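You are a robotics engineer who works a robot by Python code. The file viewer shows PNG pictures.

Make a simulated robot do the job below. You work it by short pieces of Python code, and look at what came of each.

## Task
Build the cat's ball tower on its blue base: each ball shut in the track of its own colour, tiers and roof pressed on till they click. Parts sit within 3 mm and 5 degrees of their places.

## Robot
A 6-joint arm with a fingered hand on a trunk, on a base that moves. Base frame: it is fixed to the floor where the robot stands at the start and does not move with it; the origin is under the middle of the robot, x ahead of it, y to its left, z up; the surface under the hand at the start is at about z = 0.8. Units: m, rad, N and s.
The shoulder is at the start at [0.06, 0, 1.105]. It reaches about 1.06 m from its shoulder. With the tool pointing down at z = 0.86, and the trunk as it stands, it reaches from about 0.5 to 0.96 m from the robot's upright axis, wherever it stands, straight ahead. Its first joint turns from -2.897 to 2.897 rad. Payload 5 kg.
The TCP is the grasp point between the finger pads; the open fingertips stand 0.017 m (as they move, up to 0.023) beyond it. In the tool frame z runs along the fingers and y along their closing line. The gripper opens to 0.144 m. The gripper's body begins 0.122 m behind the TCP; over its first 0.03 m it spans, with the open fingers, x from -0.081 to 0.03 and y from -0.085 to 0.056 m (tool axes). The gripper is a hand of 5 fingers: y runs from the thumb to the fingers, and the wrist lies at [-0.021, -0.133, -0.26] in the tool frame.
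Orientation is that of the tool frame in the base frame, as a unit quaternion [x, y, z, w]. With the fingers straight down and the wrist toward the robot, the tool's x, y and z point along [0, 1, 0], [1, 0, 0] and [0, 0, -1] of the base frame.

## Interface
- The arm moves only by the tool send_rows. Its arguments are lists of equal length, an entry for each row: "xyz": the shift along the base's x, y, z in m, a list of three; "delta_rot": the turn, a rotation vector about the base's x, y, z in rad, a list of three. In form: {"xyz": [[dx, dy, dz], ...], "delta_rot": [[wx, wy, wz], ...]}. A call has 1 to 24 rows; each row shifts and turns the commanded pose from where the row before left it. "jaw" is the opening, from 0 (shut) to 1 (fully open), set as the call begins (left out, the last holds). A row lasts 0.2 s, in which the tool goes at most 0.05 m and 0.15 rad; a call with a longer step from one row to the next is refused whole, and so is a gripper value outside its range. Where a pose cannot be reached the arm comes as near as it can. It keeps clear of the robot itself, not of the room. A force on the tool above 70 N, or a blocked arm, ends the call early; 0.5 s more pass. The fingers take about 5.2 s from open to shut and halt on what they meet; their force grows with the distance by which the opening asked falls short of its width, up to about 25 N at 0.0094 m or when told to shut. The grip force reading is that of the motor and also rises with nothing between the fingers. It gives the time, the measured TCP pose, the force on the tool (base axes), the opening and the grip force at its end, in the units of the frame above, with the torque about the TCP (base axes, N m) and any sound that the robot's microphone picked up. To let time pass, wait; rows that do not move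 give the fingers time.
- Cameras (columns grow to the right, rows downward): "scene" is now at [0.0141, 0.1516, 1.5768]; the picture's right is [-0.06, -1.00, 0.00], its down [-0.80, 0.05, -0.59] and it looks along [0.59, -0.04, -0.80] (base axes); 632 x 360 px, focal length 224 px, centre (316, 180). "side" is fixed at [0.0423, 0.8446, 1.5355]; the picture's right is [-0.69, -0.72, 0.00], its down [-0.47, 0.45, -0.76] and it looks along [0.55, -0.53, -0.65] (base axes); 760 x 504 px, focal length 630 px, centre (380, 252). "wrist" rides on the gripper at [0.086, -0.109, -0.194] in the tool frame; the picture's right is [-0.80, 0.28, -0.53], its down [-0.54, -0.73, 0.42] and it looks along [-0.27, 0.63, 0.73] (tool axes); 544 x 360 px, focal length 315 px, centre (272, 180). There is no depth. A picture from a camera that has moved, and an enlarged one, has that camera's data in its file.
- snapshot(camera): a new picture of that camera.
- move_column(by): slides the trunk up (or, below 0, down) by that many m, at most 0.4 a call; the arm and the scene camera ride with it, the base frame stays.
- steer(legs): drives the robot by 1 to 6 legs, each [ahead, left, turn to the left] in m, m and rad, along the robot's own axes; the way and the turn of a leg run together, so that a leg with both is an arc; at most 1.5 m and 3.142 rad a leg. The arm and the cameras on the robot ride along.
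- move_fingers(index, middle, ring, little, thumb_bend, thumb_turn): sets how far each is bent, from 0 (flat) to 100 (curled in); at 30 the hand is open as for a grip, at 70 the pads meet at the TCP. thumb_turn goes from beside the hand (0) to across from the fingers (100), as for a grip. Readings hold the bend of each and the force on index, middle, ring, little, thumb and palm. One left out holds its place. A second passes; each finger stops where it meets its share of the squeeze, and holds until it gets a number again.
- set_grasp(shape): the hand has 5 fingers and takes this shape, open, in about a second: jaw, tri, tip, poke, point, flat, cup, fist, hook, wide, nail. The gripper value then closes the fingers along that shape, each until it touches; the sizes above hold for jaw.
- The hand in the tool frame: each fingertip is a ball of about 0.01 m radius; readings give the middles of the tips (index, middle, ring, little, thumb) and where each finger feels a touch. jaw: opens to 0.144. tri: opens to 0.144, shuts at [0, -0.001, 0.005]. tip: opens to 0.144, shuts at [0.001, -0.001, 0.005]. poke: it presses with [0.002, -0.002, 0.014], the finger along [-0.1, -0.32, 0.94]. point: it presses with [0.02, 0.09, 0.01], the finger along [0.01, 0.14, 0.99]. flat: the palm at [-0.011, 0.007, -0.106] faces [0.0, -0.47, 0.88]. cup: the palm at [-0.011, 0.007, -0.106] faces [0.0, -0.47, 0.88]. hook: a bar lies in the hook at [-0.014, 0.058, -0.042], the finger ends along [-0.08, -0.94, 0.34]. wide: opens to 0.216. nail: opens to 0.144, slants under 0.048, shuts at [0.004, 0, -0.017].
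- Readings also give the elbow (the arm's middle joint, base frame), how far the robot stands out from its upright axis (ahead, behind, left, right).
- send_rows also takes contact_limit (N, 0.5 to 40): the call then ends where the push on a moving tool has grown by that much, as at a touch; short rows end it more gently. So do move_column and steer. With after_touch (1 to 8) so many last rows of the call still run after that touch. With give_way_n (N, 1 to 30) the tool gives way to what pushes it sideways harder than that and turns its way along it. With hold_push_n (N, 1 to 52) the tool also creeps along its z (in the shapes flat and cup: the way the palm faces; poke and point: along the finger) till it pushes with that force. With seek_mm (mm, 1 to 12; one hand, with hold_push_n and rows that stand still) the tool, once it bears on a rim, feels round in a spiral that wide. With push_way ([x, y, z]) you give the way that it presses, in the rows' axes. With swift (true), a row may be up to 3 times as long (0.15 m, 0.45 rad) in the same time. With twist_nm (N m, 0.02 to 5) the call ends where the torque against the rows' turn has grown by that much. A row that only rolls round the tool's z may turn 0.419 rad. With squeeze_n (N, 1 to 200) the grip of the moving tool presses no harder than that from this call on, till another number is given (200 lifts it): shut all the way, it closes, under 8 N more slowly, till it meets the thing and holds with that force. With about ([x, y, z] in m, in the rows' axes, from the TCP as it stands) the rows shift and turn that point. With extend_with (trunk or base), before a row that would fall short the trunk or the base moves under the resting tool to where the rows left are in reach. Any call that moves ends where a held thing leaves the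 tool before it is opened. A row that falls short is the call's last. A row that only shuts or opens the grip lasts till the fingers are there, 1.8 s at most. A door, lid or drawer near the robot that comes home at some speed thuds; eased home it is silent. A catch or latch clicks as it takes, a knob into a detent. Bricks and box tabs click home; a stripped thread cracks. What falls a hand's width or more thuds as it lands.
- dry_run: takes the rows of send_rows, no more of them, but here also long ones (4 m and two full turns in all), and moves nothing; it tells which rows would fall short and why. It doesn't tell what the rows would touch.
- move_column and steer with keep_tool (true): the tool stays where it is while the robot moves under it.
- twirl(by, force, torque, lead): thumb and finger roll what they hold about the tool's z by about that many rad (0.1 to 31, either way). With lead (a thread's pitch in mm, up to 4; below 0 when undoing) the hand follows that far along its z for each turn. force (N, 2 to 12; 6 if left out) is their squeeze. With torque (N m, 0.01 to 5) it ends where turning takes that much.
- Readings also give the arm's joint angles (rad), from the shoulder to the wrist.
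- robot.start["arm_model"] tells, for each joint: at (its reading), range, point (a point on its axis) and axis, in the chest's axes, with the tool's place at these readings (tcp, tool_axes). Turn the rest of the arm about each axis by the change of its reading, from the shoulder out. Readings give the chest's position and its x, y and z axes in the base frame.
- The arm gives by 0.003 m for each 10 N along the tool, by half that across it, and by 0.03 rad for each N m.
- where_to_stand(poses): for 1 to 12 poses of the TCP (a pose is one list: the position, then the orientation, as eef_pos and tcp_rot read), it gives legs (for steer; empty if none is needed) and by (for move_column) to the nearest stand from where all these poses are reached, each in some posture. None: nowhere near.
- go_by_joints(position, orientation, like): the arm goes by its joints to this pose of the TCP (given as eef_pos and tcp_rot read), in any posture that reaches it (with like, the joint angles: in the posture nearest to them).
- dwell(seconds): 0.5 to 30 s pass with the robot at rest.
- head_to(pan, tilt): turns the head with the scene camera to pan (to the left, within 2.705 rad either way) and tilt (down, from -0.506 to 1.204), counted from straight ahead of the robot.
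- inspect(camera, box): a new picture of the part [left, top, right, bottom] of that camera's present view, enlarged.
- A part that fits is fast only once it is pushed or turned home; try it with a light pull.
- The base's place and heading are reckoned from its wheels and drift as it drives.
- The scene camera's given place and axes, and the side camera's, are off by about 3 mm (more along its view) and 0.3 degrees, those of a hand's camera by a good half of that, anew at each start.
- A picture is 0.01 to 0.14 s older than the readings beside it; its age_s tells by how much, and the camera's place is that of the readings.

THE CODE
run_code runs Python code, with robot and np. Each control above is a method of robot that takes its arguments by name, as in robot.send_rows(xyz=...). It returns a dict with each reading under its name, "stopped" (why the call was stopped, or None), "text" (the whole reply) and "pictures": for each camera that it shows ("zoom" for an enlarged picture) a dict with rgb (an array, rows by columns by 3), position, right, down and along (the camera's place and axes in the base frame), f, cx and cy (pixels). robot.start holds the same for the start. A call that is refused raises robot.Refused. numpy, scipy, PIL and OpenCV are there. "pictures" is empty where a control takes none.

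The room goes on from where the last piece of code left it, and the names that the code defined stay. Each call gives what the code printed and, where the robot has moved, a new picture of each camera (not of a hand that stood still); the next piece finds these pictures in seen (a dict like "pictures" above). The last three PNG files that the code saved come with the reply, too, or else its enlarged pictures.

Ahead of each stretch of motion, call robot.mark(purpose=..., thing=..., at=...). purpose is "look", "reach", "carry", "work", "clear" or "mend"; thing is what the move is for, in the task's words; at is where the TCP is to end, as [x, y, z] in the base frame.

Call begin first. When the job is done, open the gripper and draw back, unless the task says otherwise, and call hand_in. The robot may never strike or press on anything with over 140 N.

Request:
begin()

```text
The code runs in /workdir/runs/start0.
clock: 0.0
eef_pos: [0.5259, -0.0809, 1.0658]
tcp_rot: [0.707, 0.707, -0.001, 0.0]
ft_force: [-0.5, 0.3, 0.3]
moment: [-0.02, 0.01, 0.01]
gripper_width: 0.1437
finger_force: 0.0
shape: jaw
bend: [30.0, 30.0, 30.0, 30.0, 30.0, 97.0]
finger forces: [0.0, 0.0, 0.0, 0.0, 0.1, 0.0]
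fingertips: [[0.0078, 0.0811, 0.0051], [-0.0159, 0.0817, 0.0056], [-0.039, 0.0832, -0.0007], [-0.0608, 0.0799, -0.0263], [-0.0001, -0.0837, 0.0029]]
joint angles: [0.297, -0.234, 0.0, 2.224, 0.176, 0.642, -0.698]
elbow: [0.0194, 0.0149, 1.457]
trunk travel left (down, up): [-0.514, 0.076]
robot x, y, heading: [0.0049, 0.0027, -0.001]
stands out: [0.633, 0.319, 0.319, 0.319]
chest position: [0.0004, 0.0002, 1.1052]
chest axes: [[1.0, 0.0, -0.0004], [0.0, 1.0, -0.0002], [0.0004, 0.0002, 1.0]]
head pan, tilt: [-0.063, 0.935]
at 0 s; pictures: scene, wrist, side
```

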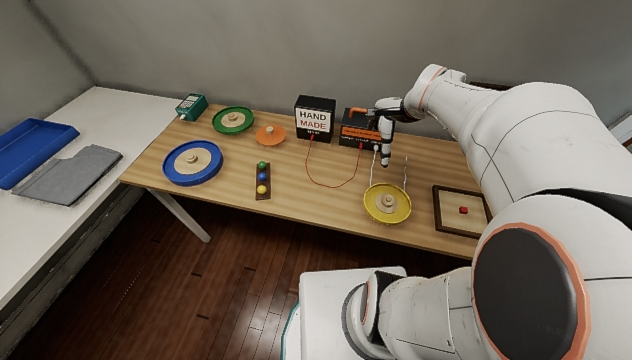

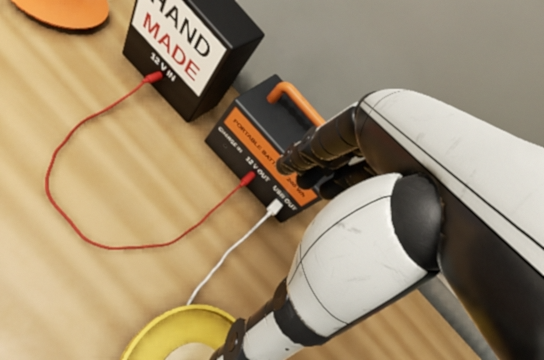

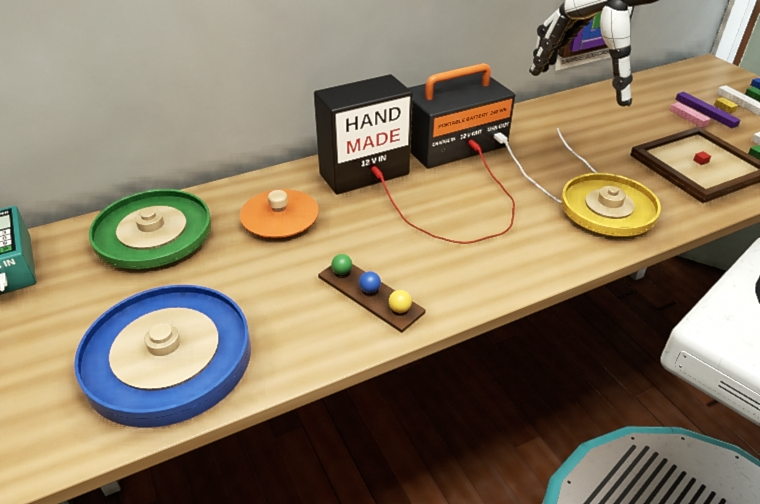

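```python
from PIL import Image
import json
print({k:v for k,v in robot.start.items() if k not in('pictures','text')})
def save(p,name): Image.fromarray(p['rgb']).save(name)
Z={}
def zoom(cam,box,name):
    r=robot.inspect(camera=cam,box=box); p=r['pictures']['zoom']; Z[name]=p; save(p,name+'.png'); 
    print(name,p['rgb'].shape,{k:v for k,v in p.items() if k!='rgb'}); return p
zoom('side',[60,270,270,440],'s_blue');zoom('side',[80,170,220,280],'s_green');zoom('side',[550,155,675,250],'s_yellow')
```

```text
{'stopped': None, 'clock': 0.0, 'eef_pos': [0.5259, -0.0809, 1.0658], 'tcp_rot': [0.707, 0.707, -0.001, 0.0], 'ft_force': [-0.5, 0.3, 0.3], 'moment': [-0.02, 0.01, 0.01], 'gripper_width': 0.1437, 'finger_force': 0.0, 'shape': 'jaw', 'bend': [30.0, 30.0, 30.0, 30.0, 30.0, 97.0], 'finger forces': [0.0, 0.0, 0.0, 0.0, 0.1, 0.0], 'fingertips': [[0.0078, 0.0811, 0.0051], [-0.0159, 0.0817, 0.0056], [-0.039, 0.0832, -0.0007], [-0.0608, 0.0799, -0.0263], [-0.0001, -0.0837, 0.0029]], 'joint angles': [0.297, -0.234, 0.0, 2.224, 0.176, 0.642, -0.698], 'elbow': [0.0194, 0.0149, 1.457], 'trunk travel left (down, up)': [-0.514, 0.076], 'robot x, y, heading': [0.0049, 0.0027, -0.001], 'stands out': [0.633, 0.319, 0.319, 0.319], 'chest position': [0.0004, 0.0002, 1.1052], 'chest axes': [[1.0, 0.0, -0.0004], [0.0, 1.0, -0.0002], [0.0004, 0.0002, 1.0]], 'head pan, tilt': [-0.063, 0.935], 'arm_model': {'at': [0.29636, -0.23318, 0.0, 2.2232, 0.17645, 0.64176, -0.69726], 'range': [[-2.86234, 2.86234], [-1.46608, 2.05949], [0.0, 0.0], [0.03491, 2.56563], [-2.86234, 2.86234], [-2.86234, 2.86234], [-3.00197, 3.00197]], 'point': [[0.0596, -0.0002, -0.1714], [0.0595, -0.0002, 0.0003], [0.036, 0.0069, 0.1035], [0.0176, 0.0124, 0.3535], [0.1476, -0.0272, 0.3358], [0.3913, -0.1016, 0.2223], [0.4335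, -0.1016, 0.1664]], 'axis': [[0.0004, 0.0002, -1.0], [0.2921, 0.9564, 0.0003], [0.0, 0.0, 0.0], [0.2921, 0.9564, 0.0003], [0.8737, -0.2667, -0.4068], [0.7451, 0.6638, -0.0643], [0.6022, 0.0002, -0.7984]], 'slides': [False, False, False, False, False, False, False], 'tcp': [0.5248, -0.0803, -0.0378], 'tool_axes': [[0.0, 1.0, 0.0003], [1.0, 0.0, 0.0004], [0.0004, 0.0003, -1.0]]}}
s_blue (504, 760, 3) {'position': array([0.0423, 0.8446, 1.5355]), 'right': array([-0.6941, -0.7199,  0.    ]), 'down': array([-0.4666,  0.4499, -0.7615]), 'along': array([ 0.5482, -0.5285, -0.6482]), 'f': 1867.1, 'cx': 1017.4, 'cy': -53.4, 'age_s': 0.08}
s_green (504, 760, 3) {'position': array([0.0423, 0.8446, 1.5355]), 'right': array([-0.6941, -0.7199,  0.    ]), 'down': array([-0.4666,  0.4499, -0.7615]), 'along': array([ 0.5482, -0.5285, -0.6482]), 'f': 2885.5, 'cx': 1433.8, 'cy': 375.7, 'age_s': 0.08}
s_yellow (504, 760, 3) {'position': array([0.0423, 0.8446, 1.5355]), 'right': array([-0.6941, -0.7199,  0.    ]), 'down': array([-0.4666,  0.4499, -0.7615]), 'along': array([ 0.5482, -0.5285, -0.6482]), 'f': 3341.1, 'cx': -853.5, 'cy': 514.6, 'age_s': 0.08}
at 0 s; pictures: s_blue.png, s_green.png, s_yellow.png
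```

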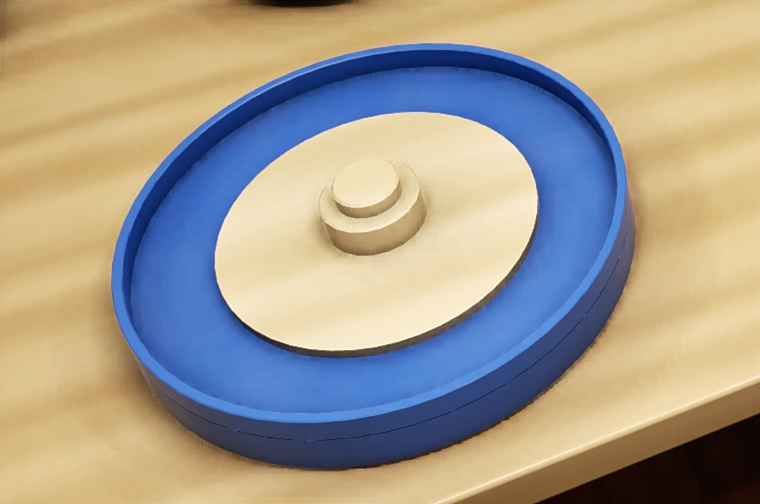

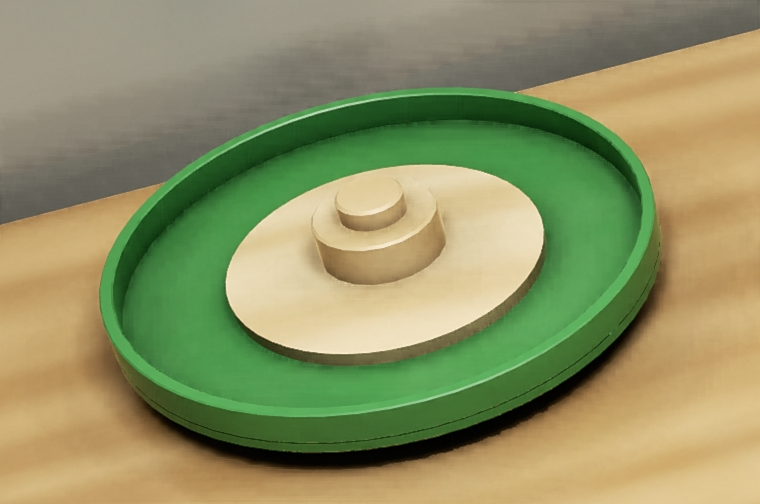

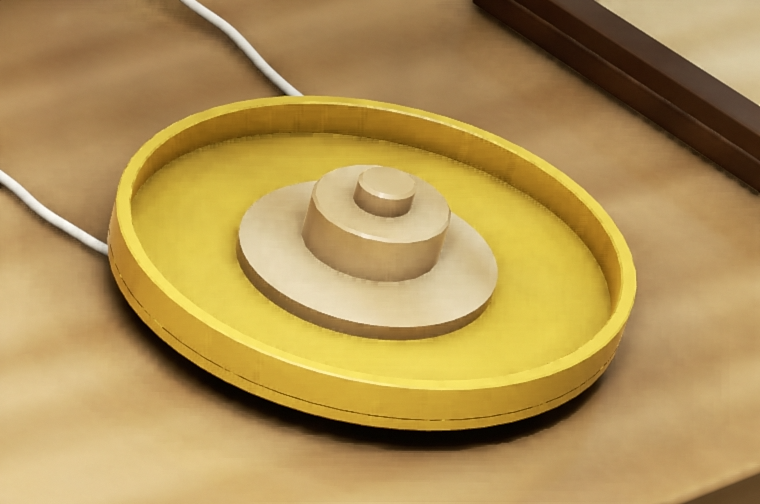

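```python
zoom('side',[225,175,345,255],'s_roof');zoom('side',[305,245,440,335],'s_balls');zoom('side',[480,115,680,248],'s_cable')
```

```text
s_roof (504, 760, 3) {'position': array([0.0423, 0.8446, 1.5355]), 'right': array([-0.6941, -0.7199,  0.    ]), 'down': array([-0.4666,  0.4499, -0.7615]), 'along': array([ 0.5482, -0.5285, -0.6482]), 'f': 3967.6, 'cx': 978.5, 'cy': 485.1, 'age_s': 0.08}
s_balls (504, 760, 3) {'position': array([0.0423, 0.8446, 1.5355]), 'right': array([-0.6941, -0.7199,  0.    ]), 'down': array([-0.4666,  0.4499, -0.7615]), 'along': array([ 0.5482, -0.5285, -0.6482]), 'f': 3526.7, 'cx': 422.0, 'cy': 39.2, 'age_s': 0.08}
s_cable (504, 760, 3) {'position': array([0.0423, 0.8446, 1.5355]), 'right': array([-0.6941, -0.7199,  0.    ]), 'down': array([-0.4666,  0.4499, -0.7615]), 'along': array([ 0.5482, -0.5285, -0.6482]), 'f': 2386.5, 'cx': -377.9, 'cy': 519.2, 'age_s': 0.08}
at 0 s; pictures: s_roof.png, s_balls.png, s_cable.png
```

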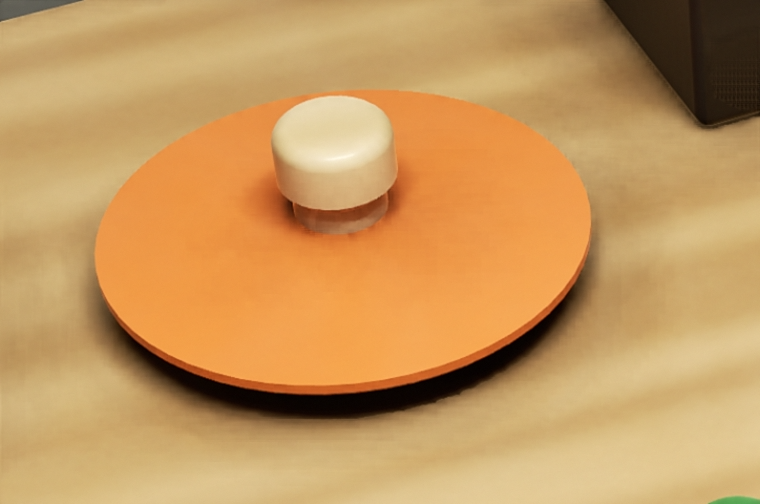

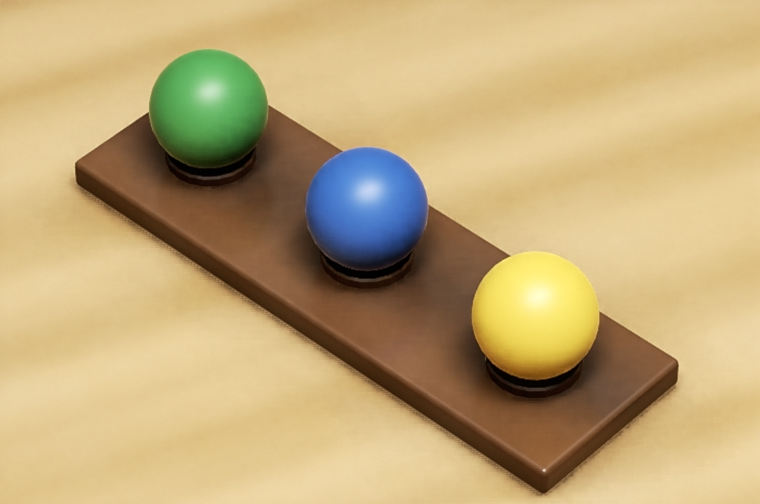

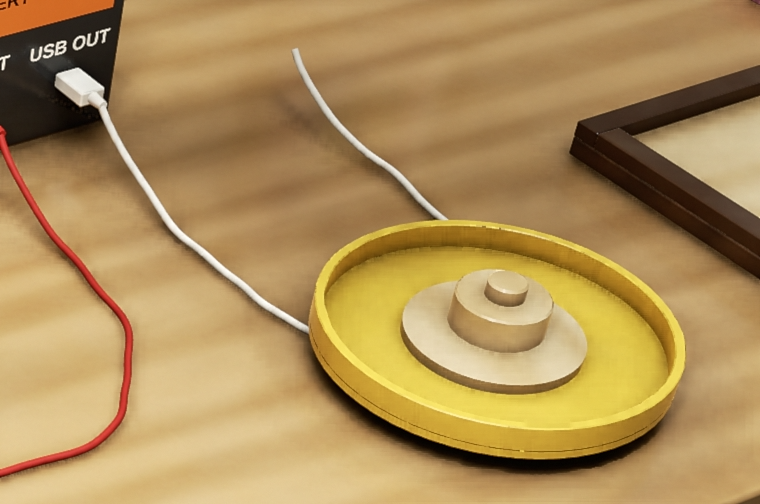

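```python
zoom('scene',[145,130,250,190],'c_blue');zoom('scene',[195,95,300,155],'c_green');zoom('scene',[335,172,440,232],'c_yellow')
```

```text
c_blue (360, 632, 3) {'position': array([0.0141, 0.1516, 1.5768]), 'right': array([-6.210e-02, -9.981e-01,  2.000e-04]), 'down': array([-0.8032,  0.0498, -0.5936]), 'along': array([ 0.5925, -0.0371, -0.8047]), 'f': 1344.2, 'cx': 1027.0, 'cy': 300.0, 'age_s': 0.037}
c_green (360, 632, 3) {'position': array([0.0141, 0.1516, 1.5768]), 'right': array([-6.210e-02, -9.981e-01,  2.000e-04]), 'down': array([-0.8032,  0.0498, -0.5936]), 'along': array([ 0.5925, -0.0371, -0.8047]), 'f': 1344.2, 'cx': 727.0, 'cy': 510.0, 'age_s': 0.037}
c_yellow (360, 632, 3) {'position': array([0.0141, 0.1516, 1.5768]), 'right': array([-6.210e-02, -9.981e-01,  2.000e-04]), 'down': array([-0.8032,  0.0498, -0.5936]), 'along': array([ 0.5925, -0.0371, -0.8047]), 'f': 1344.2, 'cx': -113.0, 'cy': 48.0, 'age_s': 0.037}
at 0 s; pictures: c_blue.png, c_green.png, c_yellow.png
```

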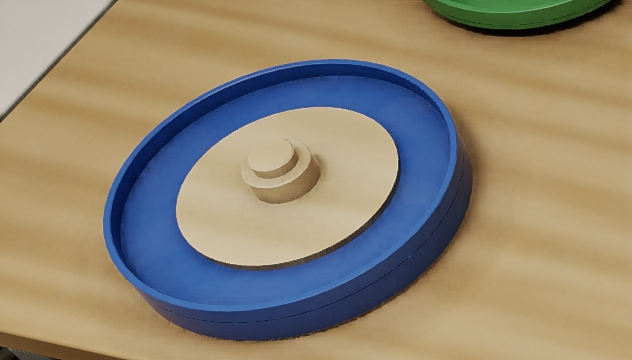

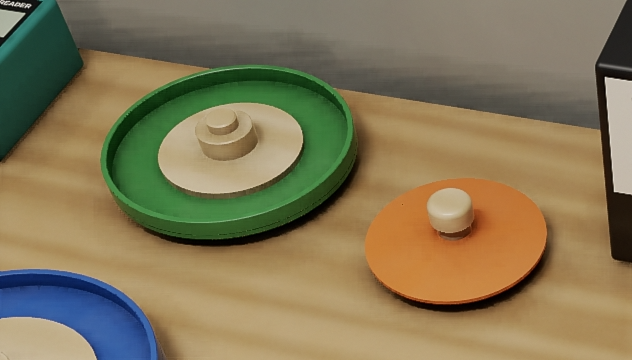

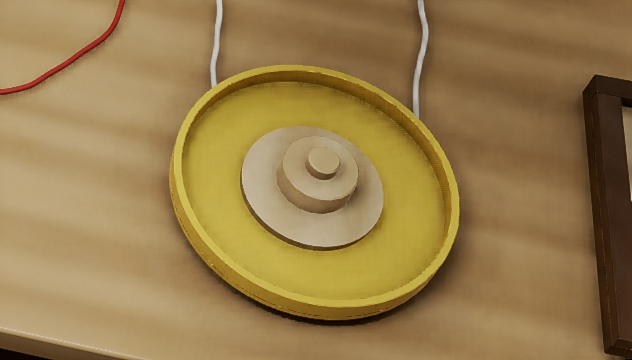

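```python
zoom('scene',[210,150,315,210],'c_balls');zoom('scene',[100,80,500,308],'c_all')
```

```text
c_balls (360, 632, 3) {'position': array([0.0141, 0.1516, 1.5768]), 'right': array([-6.210e-02, -9.981e-01,  2.000e-04]), 'down': array([-0.8032,  0.0498, -0.5936]), 'along': array([ 0.5925, -0.0371, -0.8047]), 'f': 1344.2, 'cx': 637.0, 'cy': 180.0, 'age_s': 0.037}
c_all (360, 632, 3) {'position': array([0.0141, 0.1516, 1.5768]), 'right': array([-6.210e-02, -9.981e-01,  2.000e-04]), 'down': array([-0.8032,  0.0498, -0.5936]), 'along': array([ 0.5925, -0.0371, -0.8047]), 'f': 353.7, 'cx': 341.3, 'cy': 157.9, 'age_s': 0.037}
at 0 s; pictures: c_balls.png, c_all.png
```

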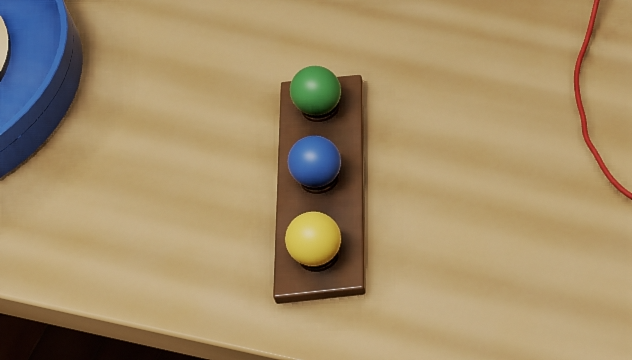

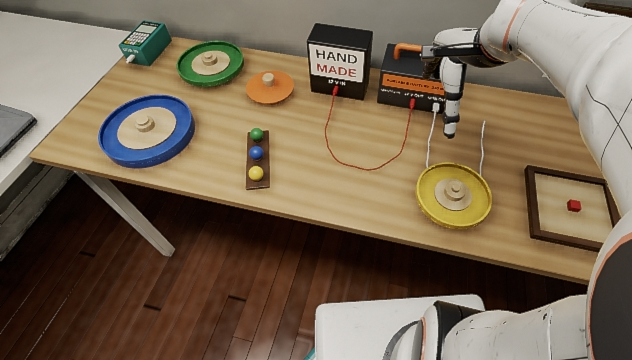

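```python
import cv2
from scipy.optimize import least_squares
from scipy.spatial.transform import Rotation as Rot
def ray(p,uv):
    d=np.array(p['along'])+np.array(p['right'])*(uv[0]-p['cx'])/p['f']+np.array(p['down'])*(uv[1]-p['cy'])/p['f']
    return np.array(p['position']),d/np.linalg.norm(d)
def proj(p,X):
    X=np.atleast_2d(X)-np.array(p['position']); z=X@np.array(p['along'])
    return np.stack([p['cx']+p['f']*(X@np.array(p['right']))/z,p['cy']+p['f']*(X@np.array(p['down']))/z],-1)
def tri(*obs):
    A=np.zeros((3,3));b=np.zeros(3);rs=[]
    for p,uv in obs:
        o,d=ray(p,uv);M=np.eye(3)-np.outer(d,d);A+=M;b+=M@o;rs.append((o,M))
    X=np.linalg.solve(A,b)
    return X,[round(float(np.linalg.norm(M@(X-o))),4) for o,M in rs]
def onz(p,uv,z):
    o,d=ray(p,uv);return o+d*(z-o[2])/d[2]
np.set_printoptions(precision=4,suppress=True,linewidth=150)
for n,a,ua,b,ub in [('blue stud','s_blue',(365.5,183),'c_blue',(270.5,155)),('green stud','s_green',(369,195),'c_green',(220.5,118)),('yellow stud','s_yellow',(386.5,183),'c_yellow',(324,160)),('roof','s_roof',(333,128),'c_green',(450,202)),
  ('gball','s_balls',(209,108),'c_balls',(315,90)),('bball','s_balls',(367,208),'c_balls',(314.5,161)),('yball','s_balls',(535.5,315),'c_balls',(313,238)),('board corner top','s_balls',(544,470),'c_balls',(275,296)),('board corner2 top','s_balls',(677,362),'c_balls',(364,287)),('board corner bottom','s_balls',(544,493),'c_balls',(277,304))]:
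    print(n,*tri((Z[a],ua),(Z[b],ub)))
```

```text
blue stud [0.6964 0.6476 0.8693] [0.0002, 0.0002]
green stud [0.9758 0.5186 0.8626] [0.0003, 0.0003]
yellow stud [ 0.4403 -0.1494  0.8578] [0.0006, 0.0006]
roof [0.8587 0.3197 0.8618] [0.0005, 0.0005]
gball [0.6533 0.3436 0.8377] [0.0003, 0.0003]
bball [0.5894 0.339  0.837 ] [0.0004, 0.0004]
yball [0.525  0.3349 0.8368] [0.0003, 0.0003]
board corner top [0.4946 0.3613 0.8165] [0.0008, 0.0008]
board corner2 top [0.4988 0.3033 0.8148] [0.0005, 0.0005]
board corner bottom [0.4938 0.3618 0.8079] [0.0009, 0.0009]
at 0 s; pictures: none, as the robot has not moved
```

```python
from scipy.ndimage import map_coordinates, gaussian_filter
def circ(c,r,th,n=None):
    P=np.stack([r*np.cos(th),r*np.sin(th),0*th],-1)
    if n is not None:
        n=np.array(n,float);n/=np.linalg.norm(n);ax=np.cross([0,0,1],n);s=np.linalg.norm(ax)
        if s>1e-9: P=Rot.from_rotvec(ax/s*np.arcsin(s)).apply(P)
    return P+np.array(c)
def edges(p,c,r,th,w,n=None,minG=3):
    im=p.get('_f')
    if im is None: im=p['_f']=np.stack([gaussian_filter(p['rgb'][...,k].astype(float),0.8) for k in range(3)],-1)
    uv=proj(p,circ(c,r,th,n));t=proj(p,circ(c,r,th+1e-3,n))-uv;t/=np.linalg.norm(t,axis=1)[:,None];nn=np.stack([t[:,1],-t[:,0]],-1)
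    s=np.arange(-w,w+.01,.25);pts=uv[:,None]+s[None,:,None]*nn[:,None]
    v=np.stack([map_coordinates(im[...,k],[pts[...,1]-.5,pts[...,0]-.5],order=1,mode='nearest') for k in range(3)],-1)
    g=np.linalg.norm(np.gradient(v,axis=1),axis=-1)*4;i=g.argmax(1);G=g.max(1)
    H,W=im.shape[:2]
    e=pts[np.arange(len(th)),i]
    ok=(G>minG)&(i>0)&(i<len(s)-1)&(e[:,0]>2)&(e[:,0]<W-2)&(e[:,1]>2)&(e[:,1]<H-2)
    return th[ok],e[ok],nn[ok]
def fitc(ps,c,r,ws=(4,3,2),arc=None,fixxy=False,fixr=False,fixz=False):
    x=np.array([*c,r],float);x0=x.copy()
    for w in ws:
        E=[]
        for p in ps:
            a0=np.arctan2(p['position'][1]-x[1],p['position'][0]-x[0])
            th=np.linspace(0,2*np.pi,120,endpoint=False) if arc is None else a0+np.radians(np.linspace(*arc,80))
            E.append(edges(p,x[:3],x[3],th,w))
        def res(x):
            o=[np.sum((proj(p,circ(x[:3],x[3],th))-e)*nn,1) for p,(th,e,nn) in zip(ps,E)]
            if fixxy:o.append((x[:2]-x0[:2])*1e7)
            if fixr:o.append((x[3:]-x0[3:])*1e7)
            if fixz:o.append((x[2:3]-x0[2:3])*1e7)
            return np.concatenate(o)
        s=least_squares(res,x,loss='soft_l1',f_scale=.4,x_scale=1e-3);x=s.x
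    return x,round(float(np.median(abs(s.fun))),2)
def fitpts(obs,x0):
    th=np.linspace(0,2*np.pi,2000)
    def res(x):
        o=[]
        for p,pts in obs:
            uv=proj(p,circ(x[:3],x[3],th))
            for q in pts:o.append(np.linalg.norm(uv-q,axis=1).min())
        return o
    return least_squares(res,x0,x_scale=1e-3,diff_step=1e-4).x
def overlay(p,cs,name,k=2):
    im=cv2.resize(p['rgb'],None,fx=k,fy=k,interpolation=cv2.INTER_CUBIC).copy()
    for c in cs:
        uv=proj(p,circ(c[:3],c[3],np.linspace(0,2*np.pi,90)))*k
        for q in uv: cv2.circle(im,(int(q[0]),int(q[1])),1,(255,0,0),-1)
    Image.fromarray(im).save(name)
C={}
def do(n,s,c,ps,pc,x0,**k):
    x=fitpts([(Z[s],ps),(Z[c],pc)],x0); x2,e=fitc([Z[s],Z[c]],x[:3],x[3],ws=(3,2,2),**k); C[n]=x2; print(n,x,x2,e)
do('b_stud','s_blue','c_blue',[(332,187),(399,180),(370,158),(360,208)],[(247,160),(294,151),(275,138),(266,173)],[.696,.648,.869,.018])
do('b_hub','s_blue','c_blue',[(320,200),(421,190),(362,233),(400,219)],[(240,170),(311,157),(268,188)],[.696,.648,.86,.027])
do('b_disc','s_blue','c_blue',[(215,262),(538,205),(415,112),(335,351)],[(176,208),(399,162),(320,107),(252,265)],[.696,.648,.84,.087])
do('b_rim','s_blue','c_blue',[(112,275),(626,190),(435,43),(300,423)],[(104,222),(457,150),(330,59),(225,312)],[.696,.648,.85,.135])
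do('g_stud','s_green','c_green',[(336,200),(403,191),(372,174),(366,216)],[(205,120),(236,116),(222,108),(219,128)],[.976,.519,.862,.014])
do('g_hub','s_green','c_green',[(311,220),(437,202),(365,251),(410,236)],[(195,130),(253,123),(220,146)],[.976,.519,.853,.027])
do('g_disc','s_green','c_green',[(226,283),(544,233),(425,164),(345,354)],[(159,157),(303,139),(245,103),(215,194)],[.976,.519,.835,.067])
do('g_rim','s_green','c_green',[(100,297),(655,215),(450,87),(300,416)],[(101,160),(356,125),(255,65),(200,224)],[.976,.519,.845,.115])
do('y_stud','s_yellow','c_yellow',[(358,182),(415,185),(386,166),(387,200)],[(309,160),(339,161),(323,147),(325,174)],[.44,-.149,.858,.011])
do('y_hub','s_yellow','c_yellow',[(314,198),(450,210),(385,243),(340,231)],[(283,163),(358,172),(322,200),(318,136)],[.44,-.149,.85,.027])
do('y_disc','s_yellow','c_yellow',[(239,235),(497,270),(385,327),(290,186)],[(242,175),(383,196),(322,247),(300,126)],[.44,-.149,.83,.05])
do('y_rim','s_yellow','c_yellow',[(116,205),(636,280),(320,96),(430,389)],[(173,160),(459,208),(290,65),(340,307)],[.44,-.149,.845,.1])
do('r_rim','s_roof','c_green',[(95,255),(592,220),(400,91),(320,386)],[(365,248),(547,232),(470,179),(445,301)],[.8587,.32,.83,.075])
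overlay(Z['s_blue'],[v for k,v in C.items() if k[0]=='b'],'o1.png',2)
overlay(Z['s_green'],[v for k,v in C.items() if k[0]=='g'],'o2.png',2)
overlay(Z['s_yellow'],[v for k,v in C.items() if k[0]=='y'],'o3.png',2)
```

```text
b_stud [0.6965 0.6475 0.8694 0.0159] [0.697  0.6476 0.8687 0.0156] 0.33
b_hub [0.6958 0.6474 0.8613 0.0238] [0.6967 0.6476 0.8604 0.0236] 0.51
b_disc [0.6967 0.6475 0.8397 0.0765] [0.6966 0.6476 0.84   0.0764] 0.49
b_rim [0.6965 0.6476 0.847  0.1208] [0.6965 0.6477 0.8474 0.1208] 0.28
g_stud [0.9757 0.5184 0.863  0.0129] [0.9761 0.5187 0.8625 0.0129] 0.45
g_hub [0.9767 0.5185 0.8534 0.0238] [0.9758 0.5188 0.8537 0.0234] 0.51
g_disc [0.9766 0.5184 0.8325 0.0606] [0.9762 0.5186 0.8329 0.0606] 0.49
g_rim [0.9773 0.5179 0.8395 0.1054] [0.976  0.5187 0.8404 0.1051] 0.49
y_stud [ 0.4402 -0.1488  0.8584  0.01  ] [ 0.44   -0.1487  0.8587  0.01  ] 0.47
y_hub [ 0.4399 -0.1494  0.8485  0.0235] [ 0.4395 -0.1491  0.8493  0.0232] 0.7
y_disc [ 0.4403 -0.1495  0.828   0.0448] [ 0.4402 -0.1492  0.8286  0.0448] 0.51
y_rim [ 0.4401 -0.1487  0.8364  0.0896] [ 0.4402 -0.149   0.8362  0.0896] 0.7
r_rim [0.8581 0.3206 0.8254 0.0735] [0.8585 0.3206 0.8255 0.0735] 0.48
at 0 s; pictures: o1.png, o2.png, o3.png
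```

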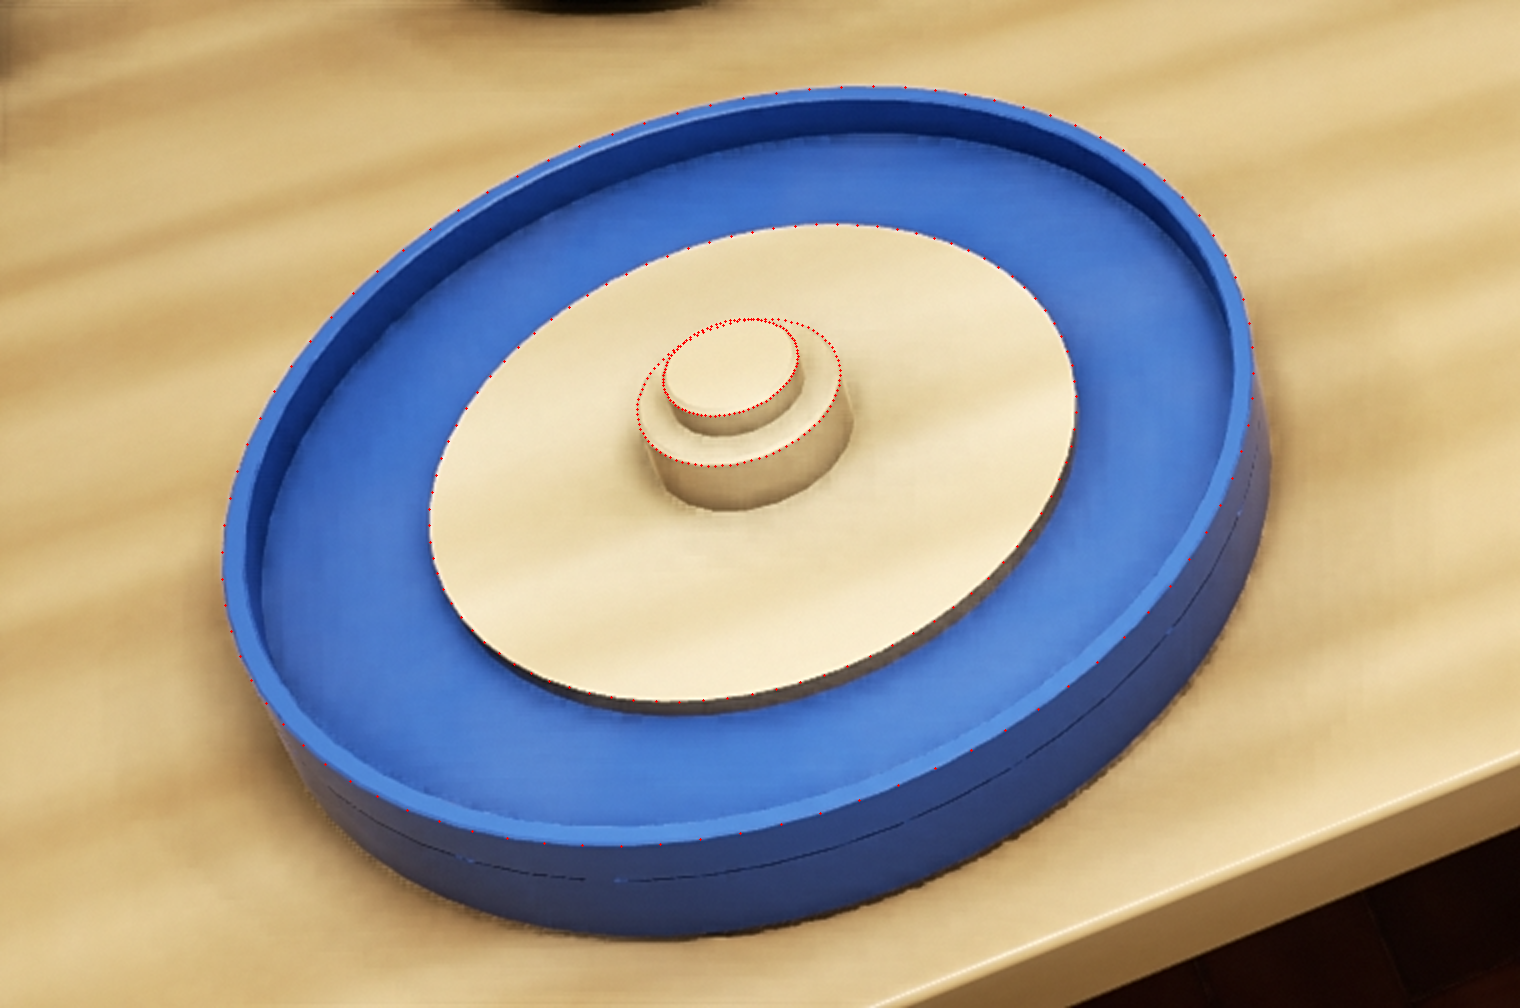

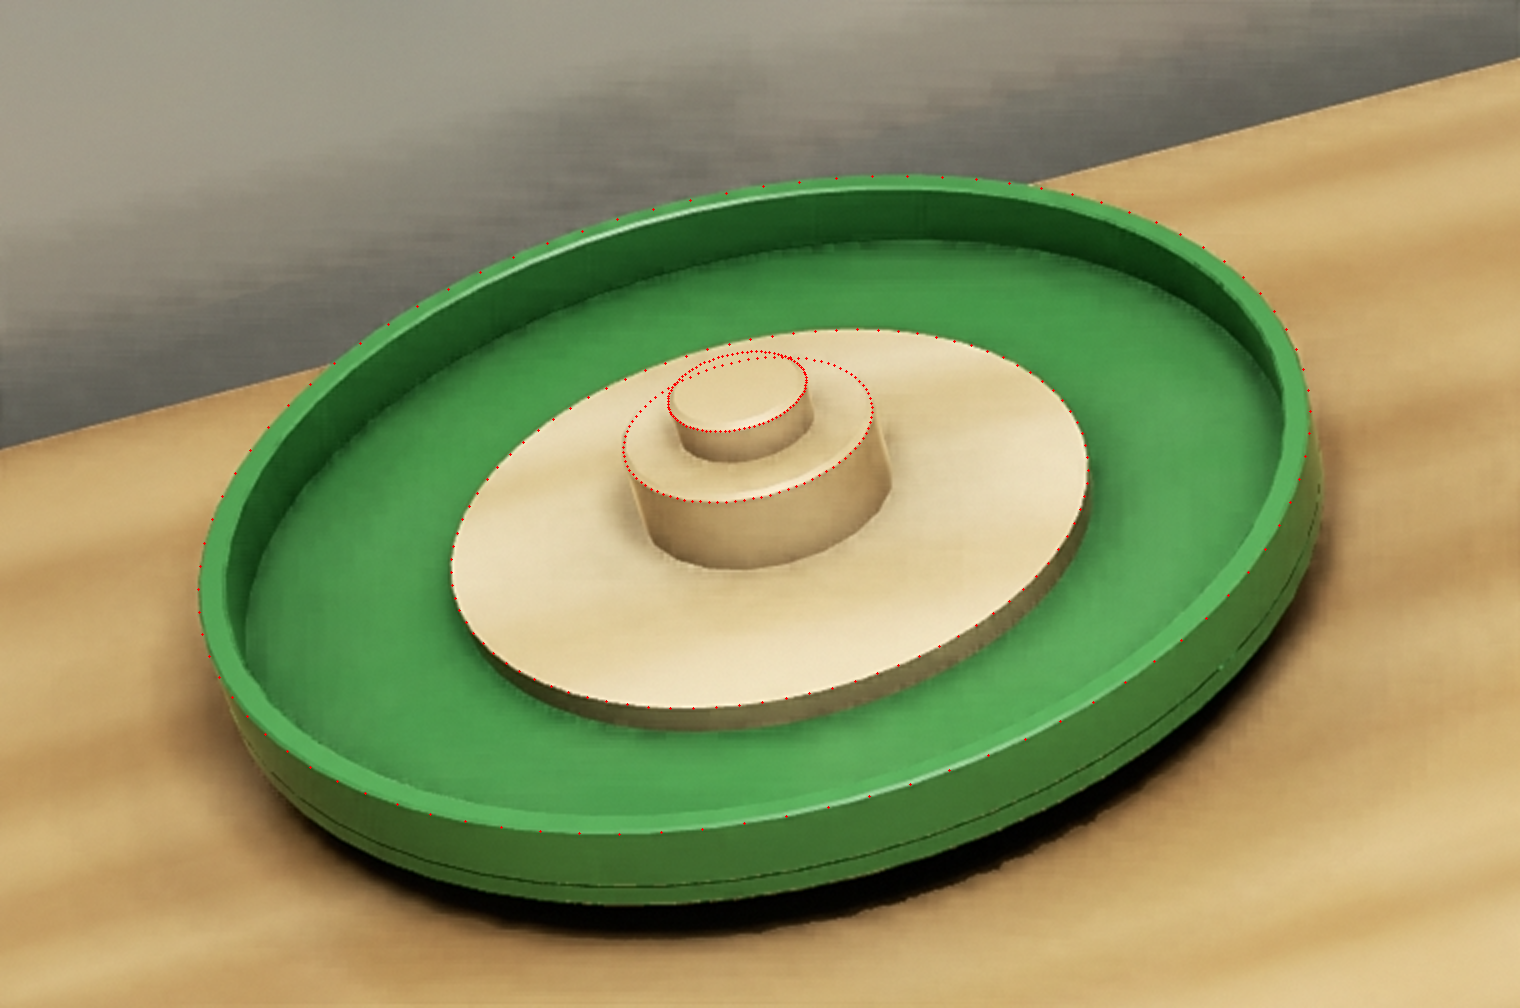

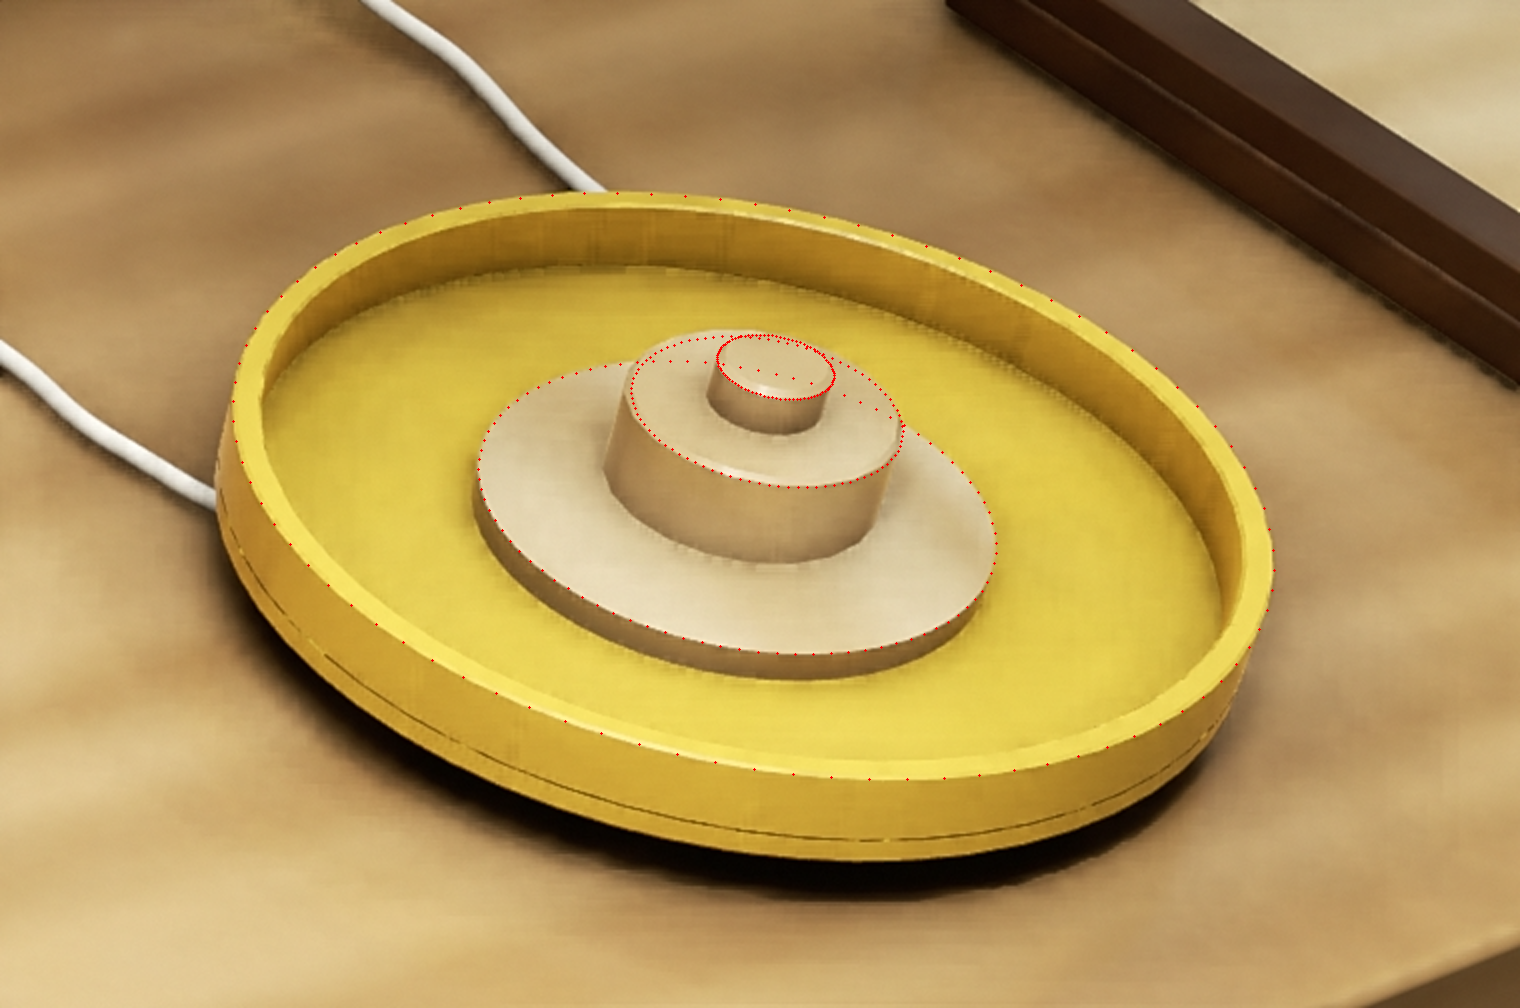

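```python
def zfor(p,cxy,r,uv):
    th=np.linspace(0,2*np.pi,3000);a0=np.arctan2(p['position'][1]-cxy[1],p['position'][0]-cxy[0])
    o,d=ray(p,uv);oo=o[:2]-np.array(cxy);a=d[:2]@d[:2];b=2*oo@d[:2];c=oo@oo-r*r;D=b*b-4*a*c
    return [round(float(o[2]+d[2]*(-b+s*np.sqrt(D))/2/a),4) for s in(-1,1)]
b=C['b_rim'];g=C['g_rim'];y=C['y_rim'];r_=C['r_rim']
print('blue bottom',zfor(Z['s_blue'],b[:2],b[3],(328,469)),'seam',zfor(Z['s_blue'],b[:2],b[3],(320,440)),'floor',zfor(Z['s_blue'],b[:2],.0764,(338,357.5)),zfor(Z['s_blue'],b[:2],.1165,(440,67)))
print('green bottom',zfor(Z['s_green'],g[:2],g[3],(320,452.5)),'seam',zfor(Z['s_green'],g[:2],g[3],(320,443)),'floor',zfor(Z['s_green'],g[:2],.0606,(350,365.5)))
print('yellow bottom',zfor(Z['s_yellow'],y[:2],y[3],(430,430.5)),'seam',zfor(Z['s_yellow'],y[:2],y[3],(430,420)),'floor',zfor(Z['s_yellow'],y[:2],.0448,(392,340)))
print('inner rim', np.linalg.norm(onz(Z['s_blue'],(305,413),b[2])[:2]-b[:2]))
p=Z['s_balls'];X=np.array([0.5894,0.339,0.837]);o,d=ray(p,(306,208));o,d2=ray(p,(428,208));print('ball dia',np.linalg.norm(d-d2)*np.linalg.norm(X-o))
p=Z['s_roof'];X=np.array([0.8585,0.32,0.85])
for a,b_ in [((272,150),(396,150)),((293,210),(388,205))]:
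    o,d=ray(p,a);o,d2=ray(p,b_);print('knob dia',np.linalg.norm(d-d2)*np.linalg.norm(X-o))
print('knob bottom',zfor(p,r_[:2],.018,(335,209)),'neck bottom',zfor(p,r_[:2],.014,(338,235)),'top far',zfor(p,r_[:2],.016,(335,96)),'rim bottom',zfor(p,r_[:2],.0735,(325,394)))
S=robot.start['pictures']
for uv in [(119,180),(300,225),(470,258),(180,113),(240,105)]: print('scene',uv,onz(S['scene'],uv,.806))
for uv in [(0,518),(40,499),(380,368),(740,228),(30,228),(315,157)]: print('side',uv,onz(S['side'],uv,.806))
print('sign top',tri((S['side'],(316,92)),(Z['c_all'],(315,24))))
print('base front corners',tri((S['side'],(663,347)),(Z['c_all'],(317,306))))
```

```text
blue bottom [0.8127, 0.5543] seam [0.8347, 0.5813] floor [0.8352, 0.6857] [1.0237, 0.8339]
green bottom [0.8229, 0.6728] seam [0.8276, 0.6775] floor [0.8274, 0.744]
yellow bottom [0.8186, 0.7012] seam [0.8231, 0.7057] floor [0.823, 0.7654]
inner rim 0.11552083326883499
ball dia 0.0352729028165318
knob dia 0.036048169185667285
knob dia 0.02771750408611772
knob bottom [0.8468, 0.8209] neck bottom [0.8344, 0.8141] top far [0.8848, 0.8631] rim bottom [0.8224, 0.7072]
scene (119, 180) [0.6338 0.9567 0.806 ]
scene (300, 225) [0.3775 0.1885 0.806 ]
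scene (470, 258) [ 0.22   -0.3865  0.806 ]
scene (180, 113) [1.0837 0.8324 0.806 ]
scene (240, 105) [1.1366 0.5139 0.806 ]
side (0, 518) [0.6214 0.9167 0.806 ]
side (40, 499) [0.6124 0.8728 0.806 ]
side (380, 368) [0.47   0.4323 0.806 ]
side (740, 228) [ 0.2417 -0.2831  0.806 ]
side (30, 228) [1.1636 0.6731 0.806 ]
side (315, 157) [0.9864 0.1305 0.806 ]
sign top (array([0.9155, 0.1699, 0.9968]), [0.0001, 0.0001])
base front corners (array([0.1823, 0.1855, 0.8943]), [0.0006, 0.0006])
at 0 s; pictures: none, as the robot has not moved
```

```python
print('legs',onz(S['scene'],(207,240),0),onz(S['side'],(110,490),0),onz(S['side'],(640,275),0))
print('white table',[onz(S['scene'],uv,.8) for uv in[(0,305),(119,180)]])
AM=robot.start['arm_model']
def fk(q,allp=False):
    R=np.eye(3);t=np.zeros(3);pts=[]
    for i in range(7):
        a=np.array(AM['axis'][i]);p=np.array(AM['point'][i]);pts.append(R@p+t)
        if i==2: continue
        Ri=Rot.from_rotvec(a/np.linalg.norm(a)*(q[i]-AM['at'][i])).as_matrix()
        t=R@(p-Ri@p)+t;R=R@Ri
    P=R@np.array(AM['tcp'])+t;Rt=R@np.array(AM['tool_axes']).T
    return (P,Rt,pts) if allp else (P,Rt)
R0=np.array([[0,1,0],[1,0,0],[0,0,-1.]]).T
def Ryaw(deg): return Rot.from_euler('z',deg,degrees=True).as_matrix()@R0
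def quat(deg): return Rot.from_matrix(Ryaw(deg)).as_quat().tolist()
idx=[0,1,3,4,5,6];lo=np.array(AM['range'])[idx,0];hi=np.array(AM['range'])[idx,1]
def ik(P,R,stand,q0,zc=1.105):
    Rz=Rot.from_euler('z',stand[2]).as_matrix();Pl=Rz.T@(np.array(P)-[stand[0],stand[1],zc]);Rl=Rz.T@R
    def res(x):
        q=np.zeros(7);q[idx]=x;p,r=fk(q);return np.r_[p-Pl,.3*Rot.from_matrix(r@Rl.T).as_rotvec()]
    s=least_squares(res,np.clip(np.array(q0)[idx],lo+1e-3,hi-1e-3),bounds=(lo,hi));q=np.zeros(7);q[idx]=s.x
    return q,np.linalg.norm(s.fun)
T={'bball':(.589,.339,.845),'yball':(.525,.335,.845),'tower':(.6965,.6476,.92),'towerhi':(.6965,.6476,1.05),'green':(.976,.519,.85),'yellow':(.44,-.149,.85),'roof':(.8585,.32,.86)}
q0=robot.start['joint angles']
for st in [(0.09,0.29,0),(0.11,0.36,0)]:
    print(st)
    for n,P in T.items():
        for yaw in ([-60,-30,0,30,60] if n=='yellow' else [0,30,60,90]):
            q,e=ik(P,Ryaw(yaw),st,q0);print('  ',n,yaw,np.round(q[idx],2),round(e,4))
```

```text
legs [0.6809 0.9073 0.    ] [1.1405 0.7628 0.    ] [ 0.5979 -0.9936  0.    ]
white table [array([0.1726, 1.1079, 0.8   ]), array([0.6386, 0.963 , 0.8   ])]
(0.09, 0.29, 0)
   bball 0 [-0.09  0.13  2.54  0.37 -0.2  -0.2 ] 0.0
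   bball 30 [ 0.11  0.19  2.45  1.58  0.42 -2.33] 0.0
   bball 60 [ 0.19  0.31  2.26  0.93  0.79 -2.4 ] 0.0
   bball 90 [ 0.18  0.45  2.04  0.5   1.13 -2.64] 0.0
   yball 0 [-0.1   0.06  2.57  0.97 -0.08 -0.86] 0.04
   yball 30 [ 0.15  0.09  2.57  1.48  0.45 -2.29] 0.0171
   yball 60 [ 0.24  0.19  2.45  0.97  0.79 -2.51] 0.0
   yball 90 [ 0.22  0.33  2.24  0.53  1.09 -2.71] 0.0
   tower 0 [-0.68  0.45  1.8  -1.01  0.61  1.2 ] 0.0
   tower 30 [-0.55  0.42  1.85 -0.14  0.27  0.03] 0.0
   tower 60 [-0.43  0.49  1.74  0.66  0.58 -1.4 ] 0.0
   tower 90 [-0.38  0.64  1.49  0.5   1.07 -1.95] 0.0
   towerhi 0 [-0.68  0.29  1.67 -0.82  0.86  0.82] 0.0
   towerhi 30 [-0.55  0.26  1.72 -0.19  0.6  -0.1 ] 0.0
   towerhi 60 [-0.43  0.34  1.61  0.34  0.83 -1.17] 0.0
   towerhi 90 [-0.38  0.51  1.36  0.31  1.3  -1.82] 0.0
   green 0 [-0.29  1.09  0.89 -0.5   0.66  0.35] 0.0
   green 30 [-0.2   1.14  0.79  0.15  0.72 -0.73] 0.0
   green 60 [-0.13  1.46  0.21  0.2   1.28 -1.43] 0.0123
   green 90 [-0.11  1.46  0.21  0.21  1.54 -2.01] 0.0609
   yellow -60 [ 1.02  0.28  2.28  0.25 -0.09 -0.19] 0.0
   yellow -30 [ 1.17  0.35  2.19  1.29  0.44 -2.04] 0.0
   yellow 0 [ 1.24  0.47  1.98  0.79  0.86 -2.26] 0.0
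   yellow 30 [ 1.23  0.62  1.73  0.39  1.25 -2.56] 0.0
   yellow 60 [ 1.17  0.75  1.5   0.04  1.61 -2.93] 0.0
   roof 0 [-0.02  0.64  1.66 -0.11  0.23  0.  ] 0.0
   roof 30 [ 0.09  0.72  1.53  0.69  0.57 -1.43] 0.0
   roof 60 [ 0.14  0.88  1.24  0.49  1.07 -1.94] 0.0
   roof 90 [ 0.14  1.14  0.77  0.15  1.66 -2.39] 0.0
(0.11, 0.36, 0)
   bball 0 [ 0.15  0.1   2.57 -0.48 -0.2   0.46] 0.0059
   bball 30 [ 0.32  0.18  2.46  1.36  0.54 -2.36] 0.0
   bball 60 [ 0.38  0.31  2.26  0.8   0.89 -2.5 ] 0.0
   bball 90 [ 0.34  0.44  2.05  0.39  1.21 -2.74] 0.0
   yball 0 [ 0.21  0.06  2.57  1.5   0.16 -1.77] 0.0518
   yball 30 [ 0.42  0.1   2.57  1.23  0.61 -2.36] 0.0169
   yball 60 [ 0.46  0.2   2.43  0.8   0.9  -2.61] 0.0
   yball 90 [ 0.4   0.33  2.23  0.4   1.17 -2.82] 0.0
   tower 0 [-0.6   0.32  2.   -1.06  0.5   1.25] 0.0
   tower 30 [-0.45  0.3   2.02  0.2   0.21 -0.37] 0.0
   tower 60 [-0.33  0.39  1.9   0.75  0.61 -1.61] 0.0
   tower 90 [-0.27  0.54  1.66  0.52  1.08 -2.09] 0.0
   towerhi 0 [-0.6   0.14  1.87 -0.78  0.76  0.78] 0.0
   towerhi 30 [-0.45  0.12  1.9  -0.04  0.56 -0.29] 0.0
   towerhi 60 [-0.33  0.22  1.77  0.4   0.86 -1.33] 0.0
   towerhi 90 [-0.27  0.39  1.54  0.33  1.33 -1.95] 0.0
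   green 0 [-0.2   0.95  1.13 -0.42  0.5   0.3 ] 0.0
   green 30 [-0.11  1.02  1.02  0.32  0.65 -0.92] 0.0
   green 60 [-0.04  1.29  0.51  0.28  1.23 -1.58] 0.0
   green 90 [-0.03  1.45  0.21  0.16  1.66 -2.12] 0.043
   yellow -60 [ 1.14  0.39  2.12 -1.36 -0.07  1.32] 0.0
   yellow -30 [ 1.27  0.46  1.99  1.06  0.52 -1.93] 0.0
   yellow 0 [ 1.32  0.6   1.77  0.65  0.97 -2.23] 0.0
   yellow 30 [ 1.3   0.76  1.49  0.28  1.4  -2.58] 0.0
   yellow 60 [ 1.23  0.91  1.22 -0.08  1.79 -3.  ] 0.0
   roof 0 [ 0.11  0.61  1.72  0.32  0.21 -0.5 ] 0.0
   roof 30 [ 0.21  0.7   1.57  0.72  0.64 -1.59] 0.0
   roof 60 [ 0.25  0.86  1.27  0.47  1.14 -2.05] 0.0
   roof 90 [ 0.24  1.1   0.83  0.11  1.7  -2.5 ] 0.0
at 0 s; pictures: none, as the robot has not moved
```

```python
Z0=dict(Z)
zoom('wrist',[100,260,252,360],'w0_yellow');zoom('wrist',[0,0,152,100],'w0_roof')
Z0=dict(Z)
def show(r,keys=('stopped','clock','eef_pos','tcp_rot','ft_force','moment','gripper_width','finger_force','finger forces','bend','fingertips','joint angles','chest position')):
    global last; last=r
    print(r['text'] if keys is None else '\n'.join(f'{k}: {r.get(k)}' for k in keys))
    extra={k:v for k,v in r.items() if k not in robot.start}
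    if extra and keys is not None: print('extra',extra)
robot.mark(purpose='reach',thing='blue ball',at=[0.589,0.339,0.837])
r=robot.steer(legs=[[0.10,0.36,0]]);show(r,None)
r=robot.set_grasp(shape='tri');show(r,None)
```

```text
w0_yellow (360, 544, 3) {'position': array([0.4161, 0.007 , 1.2611]), 'right': array([ 0.2846, -0.7967,  0.5332]), 'down': array([-0.7274, -0.5417, -0.4212]), 'along': array([ 0.6245, -0.2681, -0.7336]), 'f': 1127.2, 'cx': 615.6, 'cy': -284.2, 'age_s': 0.046}
w0_roof (360, 544, 3) {'position': array([0.4161, 0.007 , 1.2611]), 'right': array([ 0.2846, -0.7967,  0.5332]), 'down': array([-0.7274, -0.5417, -0.4212]), 'along': array([ 0.6245, -0.2681, -0.7336]), 'f': 1127.2, 'cx': 973.5, 'cy': 644.2, 'age_s': 0.046}
clock: 2.4
eef_pos: [0.6255, 0.2797, 1.0668]
tcp_rot: [0.707, 0.707, -0.001, 0.001]
ft_force: [-0.3, 0.0, -0.2]
moment: [0.03, 0.03, -0.01]
gripper_width: 0.1437
finger_force: 0.0
shape: jaw
bend: [30.0, 30.0, 30.0, 30.0, 30.0, 97.0]
finger forces: [0.0, 0.1, 0.1, 0.0, 0.0, 0.0]
fingertips: [[0.0078, 0.0811, 0.0051], [-0.0159, 0.0817, 0.0056], [-0.039, 0.0832, -0.0007], [-0.0608, 0.0799, -0.0263], [-0.0001, -0.0837, 0.0029]]
joint angles: [0.295, -0.234, 0.0, 2.224, 0.173, 0.642, -0.695]
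elbow: [0.1195, 0.3736, 1.4569]
trunk travel left (down, up): [-0.514, 0.076]
robot x, y, heading: [0.0968, 0.3612, -0.006]
stands out: [0.633, 0.319, 0.319, 0.319]
chest position: [0.0996, 0.3604, 1.1049]
chest axes: [[1.0, 0.0, -0.0003], [0.0, 1.0, 0.0001], [0.0003, -0.0001, 1.0]]
head pan, tilt: [-0.063, 0.935]
clock: 3.3
eef_pos: [0.6254, 0.2802, 1.0669]
tcp_rot: [0.708, 0.706, -0.001, 0.0]
ft_force: [-0.6, 0.0, -0.1]
moment: [0.02, -0.03, 0.01]
gripper_width: 0.1421
finger_force: 0.1
shape: tri
bend: [31.0, 30.0, 93.0, 93.0, 31.0, 97.0]
finger forces: [0.1, 0.0, 0.1, 0.1, 0.0, 0.0]
fingertips: [[0.0113, 0.0814, 0.0055], [-0.0129, 0.0829, 0.0056], [-0.0366, -0.0109, -0.0741], [-0.0516, -0.0135, -0.0812], [-0.0001, -0.0837, 0.0029]]
joint angles: [0.295, -0.234, 0.0, 2.224, 0.175, 0.641, -0.693]
elbow: [0.1186, 0.3735, 1.4568]
trunk travel left (down, up): [-0.514, 0.076]
robot x, y, heading: [0.0968, 0.3613, -0.006]
stands out: [0.633, 0.319, 0.319, 0.319]
chest position: [0.0996, 0.3608, 1.1049]
chest axes: [[1.0, 0.0, -0.0004], [0.0, 1.0, -0.0002], [0.0004, 0.0002, 1.0]]
head pan, tilt: [-0.063, 0.935]
at 3 s; pictures: scene, wrist, side, w0_yellow.png, w0_roof.png
```

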